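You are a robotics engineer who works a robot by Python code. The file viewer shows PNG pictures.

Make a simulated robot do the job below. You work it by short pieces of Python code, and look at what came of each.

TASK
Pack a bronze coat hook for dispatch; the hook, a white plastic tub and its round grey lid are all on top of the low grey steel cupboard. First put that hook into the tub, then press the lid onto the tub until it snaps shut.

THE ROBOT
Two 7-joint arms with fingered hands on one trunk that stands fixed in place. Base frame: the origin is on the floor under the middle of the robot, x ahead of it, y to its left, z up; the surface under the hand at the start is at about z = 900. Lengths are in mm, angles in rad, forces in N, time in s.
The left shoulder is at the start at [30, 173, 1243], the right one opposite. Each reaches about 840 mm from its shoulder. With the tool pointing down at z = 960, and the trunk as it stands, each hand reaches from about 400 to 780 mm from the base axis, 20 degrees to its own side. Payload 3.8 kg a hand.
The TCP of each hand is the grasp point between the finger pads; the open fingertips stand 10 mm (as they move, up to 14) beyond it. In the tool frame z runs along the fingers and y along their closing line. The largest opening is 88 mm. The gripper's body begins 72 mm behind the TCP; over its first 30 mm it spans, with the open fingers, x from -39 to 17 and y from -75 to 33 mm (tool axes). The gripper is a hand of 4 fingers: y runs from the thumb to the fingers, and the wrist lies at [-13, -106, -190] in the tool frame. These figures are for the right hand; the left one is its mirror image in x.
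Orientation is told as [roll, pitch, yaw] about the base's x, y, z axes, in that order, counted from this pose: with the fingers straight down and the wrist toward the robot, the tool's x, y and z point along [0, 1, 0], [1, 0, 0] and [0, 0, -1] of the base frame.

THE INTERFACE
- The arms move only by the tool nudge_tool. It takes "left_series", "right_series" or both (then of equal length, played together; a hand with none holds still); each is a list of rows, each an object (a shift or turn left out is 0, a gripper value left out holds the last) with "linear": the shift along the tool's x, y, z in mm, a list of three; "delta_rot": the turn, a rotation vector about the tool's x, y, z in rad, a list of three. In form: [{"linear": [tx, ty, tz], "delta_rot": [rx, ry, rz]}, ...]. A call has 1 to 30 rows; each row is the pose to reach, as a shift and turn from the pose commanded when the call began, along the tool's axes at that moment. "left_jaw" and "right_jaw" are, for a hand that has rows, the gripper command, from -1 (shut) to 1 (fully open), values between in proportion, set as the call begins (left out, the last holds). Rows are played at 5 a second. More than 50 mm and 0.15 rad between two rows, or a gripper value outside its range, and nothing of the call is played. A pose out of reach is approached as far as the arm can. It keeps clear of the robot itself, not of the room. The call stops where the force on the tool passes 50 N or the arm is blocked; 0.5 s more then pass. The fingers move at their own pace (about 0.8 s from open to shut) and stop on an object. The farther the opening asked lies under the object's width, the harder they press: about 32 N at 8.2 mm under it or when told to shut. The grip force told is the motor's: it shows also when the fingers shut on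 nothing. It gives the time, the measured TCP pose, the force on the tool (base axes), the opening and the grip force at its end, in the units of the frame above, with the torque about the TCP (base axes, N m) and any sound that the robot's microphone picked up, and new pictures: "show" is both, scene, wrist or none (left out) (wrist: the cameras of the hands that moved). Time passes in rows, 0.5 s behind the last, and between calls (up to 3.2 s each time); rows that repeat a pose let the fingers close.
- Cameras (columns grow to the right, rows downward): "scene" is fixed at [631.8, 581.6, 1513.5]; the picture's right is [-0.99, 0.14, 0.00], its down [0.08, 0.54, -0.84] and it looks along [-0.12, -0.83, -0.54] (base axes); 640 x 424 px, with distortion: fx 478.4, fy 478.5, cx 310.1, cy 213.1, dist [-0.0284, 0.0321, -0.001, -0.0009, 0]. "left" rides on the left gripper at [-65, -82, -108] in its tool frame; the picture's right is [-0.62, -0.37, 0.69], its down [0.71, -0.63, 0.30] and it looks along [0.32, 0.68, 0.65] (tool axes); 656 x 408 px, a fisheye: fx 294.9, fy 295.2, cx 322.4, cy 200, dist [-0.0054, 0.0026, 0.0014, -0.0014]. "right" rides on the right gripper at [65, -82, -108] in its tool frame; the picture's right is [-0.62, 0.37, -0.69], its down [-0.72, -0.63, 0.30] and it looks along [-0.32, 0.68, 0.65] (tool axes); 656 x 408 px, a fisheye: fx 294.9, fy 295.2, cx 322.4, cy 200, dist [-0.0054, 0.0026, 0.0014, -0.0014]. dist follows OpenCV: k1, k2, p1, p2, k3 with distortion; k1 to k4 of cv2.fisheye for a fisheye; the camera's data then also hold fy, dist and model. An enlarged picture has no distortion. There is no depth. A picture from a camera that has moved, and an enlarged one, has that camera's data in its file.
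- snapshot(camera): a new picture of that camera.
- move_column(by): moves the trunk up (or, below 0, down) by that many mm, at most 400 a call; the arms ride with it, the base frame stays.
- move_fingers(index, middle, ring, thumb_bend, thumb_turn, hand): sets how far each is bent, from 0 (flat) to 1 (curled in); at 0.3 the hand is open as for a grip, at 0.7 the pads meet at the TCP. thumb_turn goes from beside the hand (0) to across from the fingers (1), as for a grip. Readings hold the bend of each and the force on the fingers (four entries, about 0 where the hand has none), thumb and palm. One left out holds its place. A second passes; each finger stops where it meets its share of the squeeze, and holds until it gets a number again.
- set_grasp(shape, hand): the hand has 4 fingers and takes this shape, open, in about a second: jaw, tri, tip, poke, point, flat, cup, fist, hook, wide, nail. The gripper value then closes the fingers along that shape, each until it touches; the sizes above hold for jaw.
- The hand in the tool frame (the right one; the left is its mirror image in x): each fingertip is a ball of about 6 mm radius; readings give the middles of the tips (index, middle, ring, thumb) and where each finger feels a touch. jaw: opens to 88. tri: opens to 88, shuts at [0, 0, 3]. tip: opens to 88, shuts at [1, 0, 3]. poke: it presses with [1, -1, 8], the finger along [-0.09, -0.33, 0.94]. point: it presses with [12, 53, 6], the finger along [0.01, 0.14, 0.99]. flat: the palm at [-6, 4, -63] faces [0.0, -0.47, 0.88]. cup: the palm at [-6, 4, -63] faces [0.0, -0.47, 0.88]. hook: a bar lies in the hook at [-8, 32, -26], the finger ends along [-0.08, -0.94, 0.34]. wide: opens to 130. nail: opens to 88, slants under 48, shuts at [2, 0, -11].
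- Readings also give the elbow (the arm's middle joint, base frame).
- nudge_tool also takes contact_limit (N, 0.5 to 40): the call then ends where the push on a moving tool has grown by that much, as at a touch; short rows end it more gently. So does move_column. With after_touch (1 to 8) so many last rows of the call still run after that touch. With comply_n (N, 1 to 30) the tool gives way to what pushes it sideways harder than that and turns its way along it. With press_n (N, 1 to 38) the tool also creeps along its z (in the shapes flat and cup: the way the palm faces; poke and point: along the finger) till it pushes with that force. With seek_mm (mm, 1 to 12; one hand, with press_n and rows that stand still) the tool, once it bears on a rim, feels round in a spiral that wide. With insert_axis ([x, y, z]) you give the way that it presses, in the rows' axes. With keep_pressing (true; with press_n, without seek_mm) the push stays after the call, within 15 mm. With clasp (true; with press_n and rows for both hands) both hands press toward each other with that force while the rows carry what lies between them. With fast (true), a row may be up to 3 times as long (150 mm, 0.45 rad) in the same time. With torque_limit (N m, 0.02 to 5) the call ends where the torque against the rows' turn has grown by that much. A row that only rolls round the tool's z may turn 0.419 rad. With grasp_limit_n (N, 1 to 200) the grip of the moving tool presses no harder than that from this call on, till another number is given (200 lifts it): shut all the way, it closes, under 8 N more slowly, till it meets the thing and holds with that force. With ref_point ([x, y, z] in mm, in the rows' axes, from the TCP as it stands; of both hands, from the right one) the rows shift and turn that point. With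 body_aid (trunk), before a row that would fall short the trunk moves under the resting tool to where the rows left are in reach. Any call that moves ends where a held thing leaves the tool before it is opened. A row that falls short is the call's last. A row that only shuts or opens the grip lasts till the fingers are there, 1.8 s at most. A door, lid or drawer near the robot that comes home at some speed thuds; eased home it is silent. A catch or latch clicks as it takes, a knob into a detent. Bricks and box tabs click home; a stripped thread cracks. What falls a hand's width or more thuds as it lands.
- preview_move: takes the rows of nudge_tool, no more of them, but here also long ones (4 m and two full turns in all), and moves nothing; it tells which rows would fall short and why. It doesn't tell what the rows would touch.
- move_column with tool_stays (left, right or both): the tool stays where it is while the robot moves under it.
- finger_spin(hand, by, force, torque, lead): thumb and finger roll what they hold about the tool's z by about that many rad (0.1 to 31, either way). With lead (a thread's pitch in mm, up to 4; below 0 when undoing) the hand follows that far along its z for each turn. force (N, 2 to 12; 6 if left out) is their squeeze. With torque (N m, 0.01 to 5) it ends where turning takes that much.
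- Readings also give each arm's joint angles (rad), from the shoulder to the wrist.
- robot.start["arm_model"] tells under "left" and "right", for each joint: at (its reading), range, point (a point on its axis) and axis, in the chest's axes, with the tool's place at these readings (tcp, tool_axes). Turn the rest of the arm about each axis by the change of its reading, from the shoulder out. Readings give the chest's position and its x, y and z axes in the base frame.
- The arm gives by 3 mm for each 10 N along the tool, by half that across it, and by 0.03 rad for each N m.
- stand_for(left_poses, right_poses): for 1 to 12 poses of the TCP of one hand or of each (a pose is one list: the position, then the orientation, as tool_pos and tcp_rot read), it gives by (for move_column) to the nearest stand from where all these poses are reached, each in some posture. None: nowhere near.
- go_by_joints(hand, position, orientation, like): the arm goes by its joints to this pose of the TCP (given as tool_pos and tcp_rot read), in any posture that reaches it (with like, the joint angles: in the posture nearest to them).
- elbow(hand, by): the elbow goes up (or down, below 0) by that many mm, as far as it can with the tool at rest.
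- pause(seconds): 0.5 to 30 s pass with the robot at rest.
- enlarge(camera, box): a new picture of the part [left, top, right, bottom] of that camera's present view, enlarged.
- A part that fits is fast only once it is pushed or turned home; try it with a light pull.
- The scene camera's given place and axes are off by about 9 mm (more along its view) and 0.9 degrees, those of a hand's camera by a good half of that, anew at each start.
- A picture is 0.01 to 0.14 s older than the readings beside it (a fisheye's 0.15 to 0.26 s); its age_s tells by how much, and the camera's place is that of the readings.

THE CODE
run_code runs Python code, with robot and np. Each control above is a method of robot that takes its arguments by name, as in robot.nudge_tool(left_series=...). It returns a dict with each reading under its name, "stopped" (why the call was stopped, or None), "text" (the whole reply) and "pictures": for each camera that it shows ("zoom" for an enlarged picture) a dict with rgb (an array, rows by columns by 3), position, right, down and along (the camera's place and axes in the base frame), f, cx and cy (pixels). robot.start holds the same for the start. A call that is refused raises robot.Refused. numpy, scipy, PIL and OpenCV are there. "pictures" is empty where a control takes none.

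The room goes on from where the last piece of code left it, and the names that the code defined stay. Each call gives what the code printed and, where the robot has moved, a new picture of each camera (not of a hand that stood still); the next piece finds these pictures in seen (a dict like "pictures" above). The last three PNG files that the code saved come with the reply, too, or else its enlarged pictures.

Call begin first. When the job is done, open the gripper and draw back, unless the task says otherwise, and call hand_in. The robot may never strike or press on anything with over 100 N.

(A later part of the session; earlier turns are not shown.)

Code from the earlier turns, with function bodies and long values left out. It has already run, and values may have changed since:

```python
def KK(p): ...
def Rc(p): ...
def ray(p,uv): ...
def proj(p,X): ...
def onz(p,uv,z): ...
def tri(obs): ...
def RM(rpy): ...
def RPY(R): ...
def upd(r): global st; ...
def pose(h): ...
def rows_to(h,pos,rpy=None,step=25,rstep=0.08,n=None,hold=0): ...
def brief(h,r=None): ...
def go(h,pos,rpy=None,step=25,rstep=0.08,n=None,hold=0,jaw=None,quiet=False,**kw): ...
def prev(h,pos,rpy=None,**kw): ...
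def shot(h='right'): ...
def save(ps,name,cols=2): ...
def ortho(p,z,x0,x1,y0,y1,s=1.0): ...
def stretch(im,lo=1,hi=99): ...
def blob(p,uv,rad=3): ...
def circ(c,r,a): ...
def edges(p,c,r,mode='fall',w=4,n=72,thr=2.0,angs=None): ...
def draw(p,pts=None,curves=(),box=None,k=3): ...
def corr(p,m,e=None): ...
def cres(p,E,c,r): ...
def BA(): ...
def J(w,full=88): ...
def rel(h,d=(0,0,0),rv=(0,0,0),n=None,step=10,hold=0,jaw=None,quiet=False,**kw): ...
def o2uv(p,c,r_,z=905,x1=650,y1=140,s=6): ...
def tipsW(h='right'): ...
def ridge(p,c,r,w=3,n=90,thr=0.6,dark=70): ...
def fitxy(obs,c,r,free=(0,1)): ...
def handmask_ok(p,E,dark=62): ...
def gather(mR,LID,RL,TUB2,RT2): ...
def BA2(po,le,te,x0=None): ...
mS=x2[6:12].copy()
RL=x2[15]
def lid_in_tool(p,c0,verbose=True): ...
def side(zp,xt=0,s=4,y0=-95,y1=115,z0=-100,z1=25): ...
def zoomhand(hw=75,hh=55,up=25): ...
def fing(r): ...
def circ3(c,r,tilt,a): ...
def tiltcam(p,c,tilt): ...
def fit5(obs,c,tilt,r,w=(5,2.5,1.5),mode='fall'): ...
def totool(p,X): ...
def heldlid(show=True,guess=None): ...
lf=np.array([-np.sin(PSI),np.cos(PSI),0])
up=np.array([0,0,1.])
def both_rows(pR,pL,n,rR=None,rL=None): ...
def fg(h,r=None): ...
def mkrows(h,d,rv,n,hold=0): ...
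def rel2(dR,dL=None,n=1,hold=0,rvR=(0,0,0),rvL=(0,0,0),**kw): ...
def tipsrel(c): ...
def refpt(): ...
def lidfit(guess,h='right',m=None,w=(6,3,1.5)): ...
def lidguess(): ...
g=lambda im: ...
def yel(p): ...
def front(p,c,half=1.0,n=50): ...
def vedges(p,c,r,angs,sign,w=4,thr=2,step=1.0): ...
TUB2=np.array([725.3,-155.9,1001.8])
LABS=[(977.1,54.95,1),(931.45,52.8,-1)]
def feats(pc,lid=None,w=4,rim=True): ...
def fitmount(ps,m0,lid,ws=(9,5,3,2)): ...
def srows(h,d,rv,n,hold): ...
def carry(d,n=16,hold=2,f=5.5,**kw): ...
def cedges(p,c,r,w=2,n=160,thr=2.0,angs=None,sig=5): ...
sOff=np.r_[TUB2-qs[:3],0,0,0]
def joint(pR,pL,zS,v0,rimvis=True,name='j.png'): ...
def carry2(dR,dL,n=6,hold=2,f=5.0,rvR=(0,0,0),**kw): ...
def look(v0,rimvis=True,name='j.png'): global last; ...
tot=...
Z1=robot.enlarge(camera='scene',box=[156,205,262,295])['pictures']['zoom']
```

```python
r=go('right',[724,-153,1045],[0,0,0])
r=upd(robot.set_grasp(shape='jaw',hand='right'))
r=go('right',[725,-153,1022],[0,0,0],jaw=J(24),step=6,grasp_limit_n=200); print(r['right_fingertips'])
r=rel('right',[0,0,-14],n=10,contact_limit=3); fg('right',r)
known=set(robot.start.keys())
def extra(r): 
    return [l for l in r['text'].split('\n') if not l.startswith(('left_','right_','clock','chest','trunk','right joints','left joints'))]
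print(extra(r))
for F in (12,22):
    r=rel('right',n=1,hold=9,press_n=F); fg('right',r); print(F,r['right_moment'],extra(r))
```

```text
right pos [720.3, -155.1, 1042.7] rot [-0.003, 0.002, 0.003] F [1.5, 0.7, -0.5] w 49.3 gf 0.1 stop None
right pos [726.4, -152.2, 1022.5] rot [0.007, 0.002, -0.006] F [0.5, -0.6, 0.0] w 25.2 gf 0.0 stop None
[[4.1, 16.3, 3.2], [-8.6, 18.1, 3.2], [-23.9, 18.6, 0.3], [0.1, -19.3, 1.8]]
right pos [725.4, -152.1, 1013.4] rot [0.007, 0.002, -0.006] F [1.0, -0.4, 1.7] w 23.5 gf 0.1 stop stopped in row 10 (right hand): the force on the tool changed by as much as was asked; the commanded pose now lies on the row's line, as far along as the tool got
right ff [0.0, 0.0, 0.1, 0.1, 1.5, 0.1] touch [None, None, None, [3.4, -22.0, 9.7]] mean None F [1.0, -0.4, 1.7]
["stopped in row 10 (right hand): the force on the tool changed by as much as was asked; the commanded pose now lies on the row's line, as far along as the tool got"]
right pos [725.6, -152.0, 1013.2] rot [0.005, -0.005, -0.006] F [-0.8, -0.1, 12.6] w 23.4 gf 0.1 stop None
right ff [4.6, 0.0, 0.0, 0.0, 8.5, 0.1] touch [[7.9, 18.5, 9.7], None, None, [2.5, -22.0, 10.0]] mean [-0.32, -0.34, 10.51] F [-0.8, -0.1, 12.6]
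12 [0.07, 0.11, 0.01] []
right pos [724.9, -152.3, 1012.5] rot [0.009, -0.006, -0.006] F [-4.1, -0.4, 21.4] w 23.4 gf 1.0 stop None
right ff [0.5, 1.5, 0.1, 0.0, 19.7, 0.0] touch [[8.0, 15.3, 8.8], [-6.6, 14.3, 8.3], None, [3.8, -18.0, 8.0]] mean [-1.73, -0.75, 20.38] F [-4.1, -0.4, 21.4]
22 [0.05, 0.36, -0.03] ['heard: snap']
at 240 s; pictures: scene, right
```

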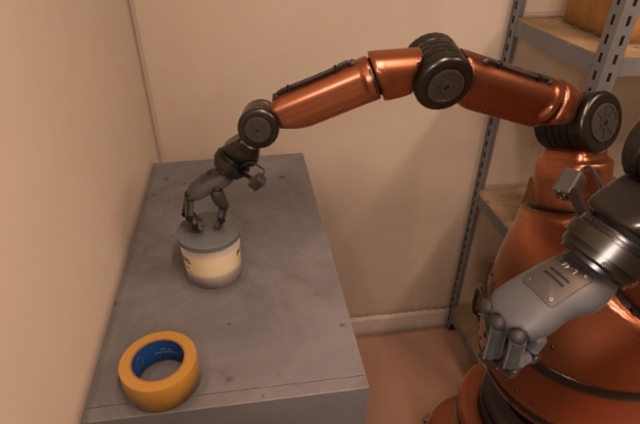

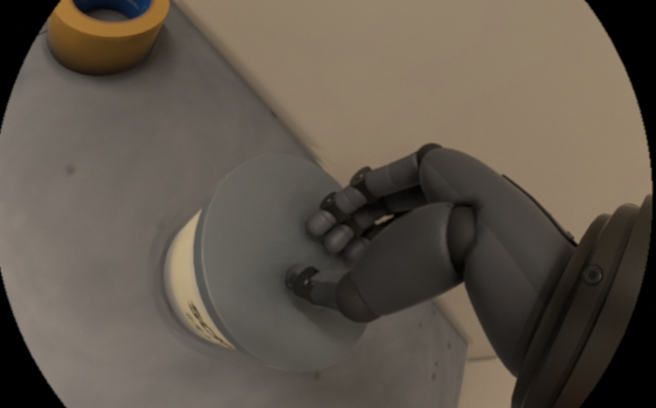

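```python
r=rel('right',[0,0,18],n=4)
r=rel('right',[17,-5,0],n=3)
r=rel('right',[0,0,-16],n=12,contact_limit=3); fg('right',r)
r=rel('right',n=1,hold=11,press_n=24); fg('right',r); print(r['right_moment'],extra(r))
r=rel('right',[0,0,25],n=5); print(extra(r))
r=go('right',[640,-190,1090],[0,0,0],jaw=1); print(extra(r))
pR=shot('right')
r=go('right',[500,-280,1170],[0,0,0])
r=upd(robot.set_grasp(shape='jaw',hand='left'))
r=upd(robot.pause(seconds=3)); print(extra(r))
Z2=robot.enlarge(camera='scene',box=[156,205,262,295])['pictures']['zoom']
for Z in (Z1,Z2):
    zc=corr(Z,mS,sOff); v_,Es,e=fit5([(zc,2)],TUB2+[0,0,2],[0,0],RL,w=(3,1.5),mode='fall')
    lab=[fitxy([(zc,vedges(yel(zc),[TUB2[0],TUB2[1],z],r_,front(zc,TUB2,1.2,60),sg,w=8,thr=1.5))],[TUB2[0],TUB2[1],z],r_)[0][:2] for z,r_,sg in LABS]
    print('lid',v_,e,len(Es[0]),'tub by label',lab)
S0=robot.start['pictures']['scene'];S1=robot.snapshot(camera='scene')['pictures']['scene']
save([Z1['rgb'],Z2['rgb'],S0['rgb'],S1['rgb']],'end.png',2)
```

```text
right pos [726.0, -152.4, 1016.4] rot [0.005, 0.002, -0.007] F [0.3, -0.6, -0.2] w 21.8 gf 0.1 stop None
right pos [742.5, -156.7, 1016.3] rot [0.003, 0.002, -0.007] F [-0.3, -0.1, 0.1] w 23.2 gf 0.0 stop None
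right pos [742.6, -155.9, 1012.2] rot [0.005, 0.002, -0.007] F [-0.9, -0.2, 0.8] w 23.9 gf 0.1 stop stopped in row 6 (right hand): the force on the tool changed by as much as was asked; the commanded pose now lies on the row's line, as far along as the tool got
right ff [0.2, 0.4, 0.0, 0.0, 0.5, 0.0] touch [[8.2, 18.8, 10.6], [-5.5, 16.9, 9.9], None, [3.2, -22.4, 10.1]] mean None F [-0.9, -0.2, 0.8]
right pos [742.1, -155.9, 1011.8] rot [0.006, -0.004, -0.006] F [-1.5, -1.1, 23.7] w 24.7 gf 0.2 stop None
right ff [0.9, 0.9, 0.1, 0.0, 22.2, 0.0] touch [[8.0, 17.6, 9.6], [-7.1, 16.8, 10.2], None, [3.3, -20.9, 10.4]] mean [-1.29, -0.5, 21.1] F [-1.5, -1.1, 23.7]
[0.07, 0.44, 0.03] []
right pos [741.9, -156.1, 1021.4] rot [0.007, 0.001, -0.007] F [0.4, -0.2, 0.5] w 25.3 gf 0.1 stop None
[]
right pos [642.4, -189.5, 1087.9] rot [-0.004, -0.001, 0.003] F [-0.6, -0.5, -0.5] w 86.2 gf 0.1 stop None
[]
right pos [498.3, -280.2, 1169.5] rot [-0.002, -0.001, 0.003] F [0.7, -0.1, 0.8] w 86.2 gf 0.1 stop None
[]
lid [ 724.608 -158.222 1002.233   -0.006    0.002] 0.09783273701149704 160 tub by label [array([ 725.168, -155.074]), array([ 725.112, -155.12 ])]
lid [ 725.507 -156.981 1002.304   -0.006    0.002] 0.09531914583179671 158 tub by label [array([ 725.366, -153.591]), array([ 725.17 , -153.706])]
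at 257 s; pictures: scene, right, left, end.png
```

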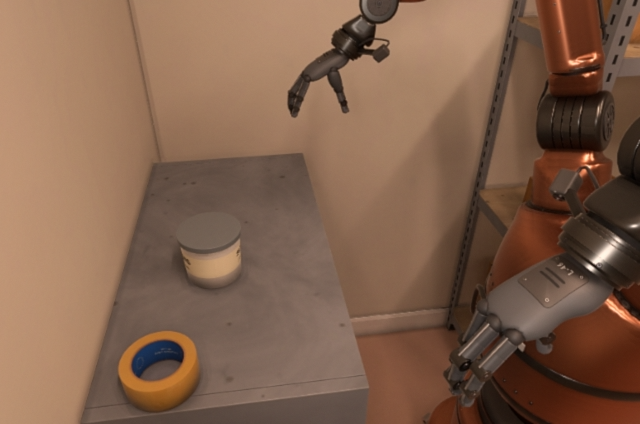

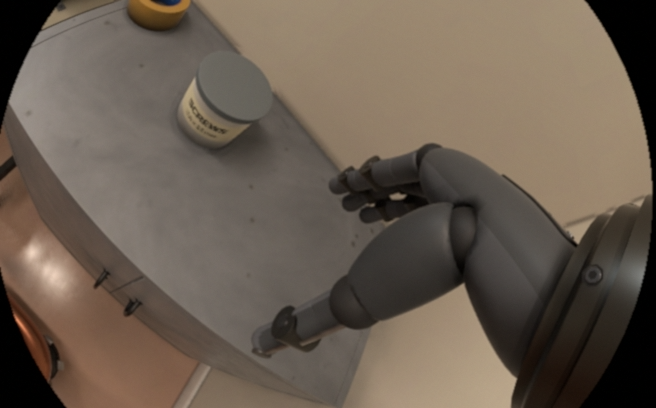

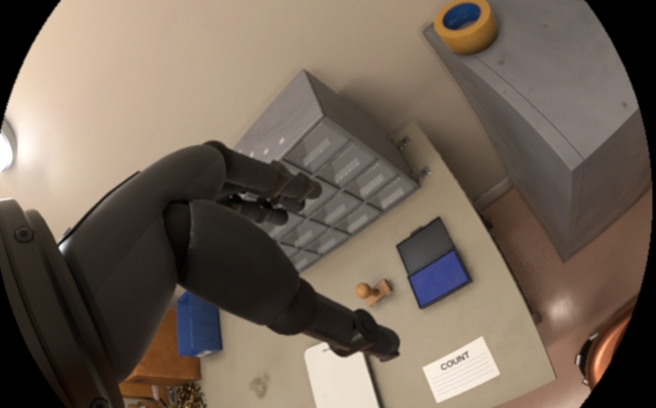

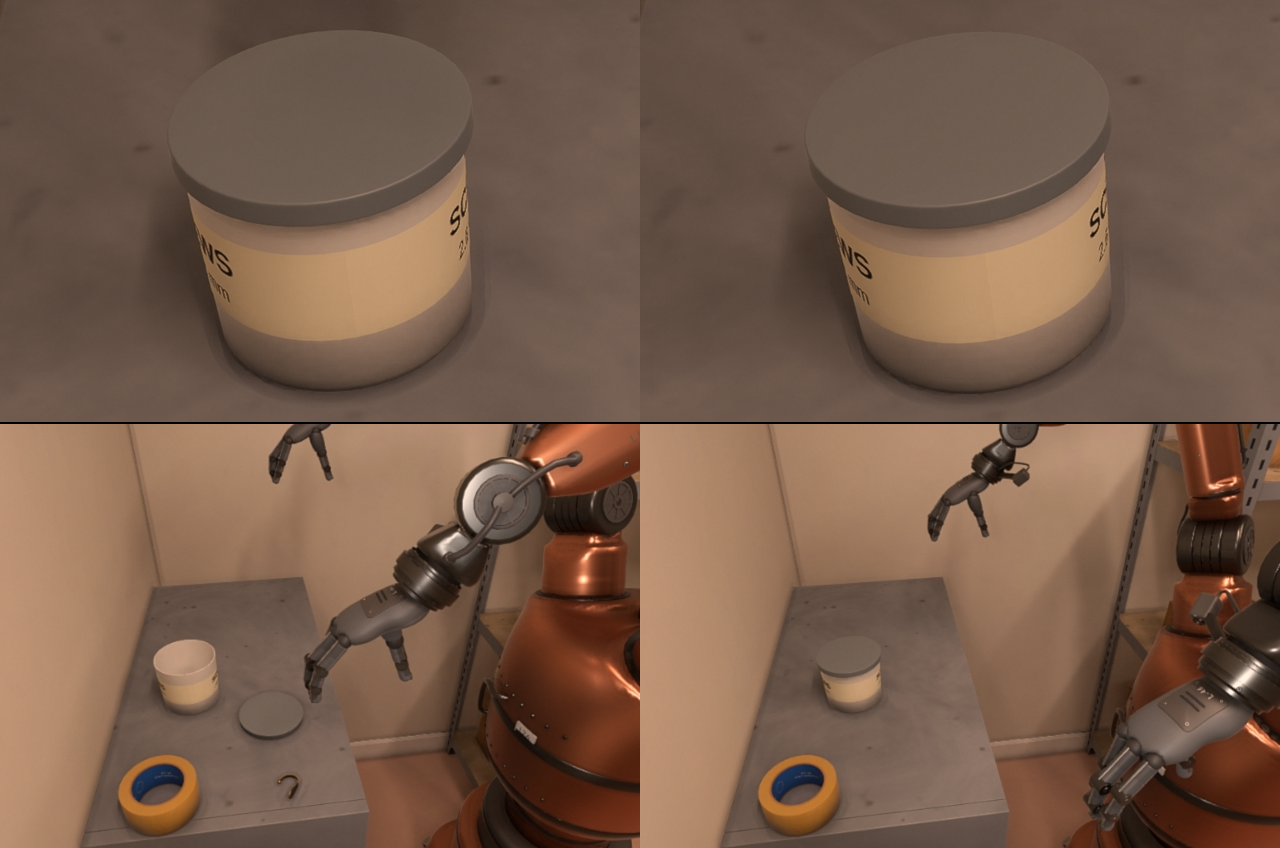

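Request:
hand_in()

```text
Handed in.
```

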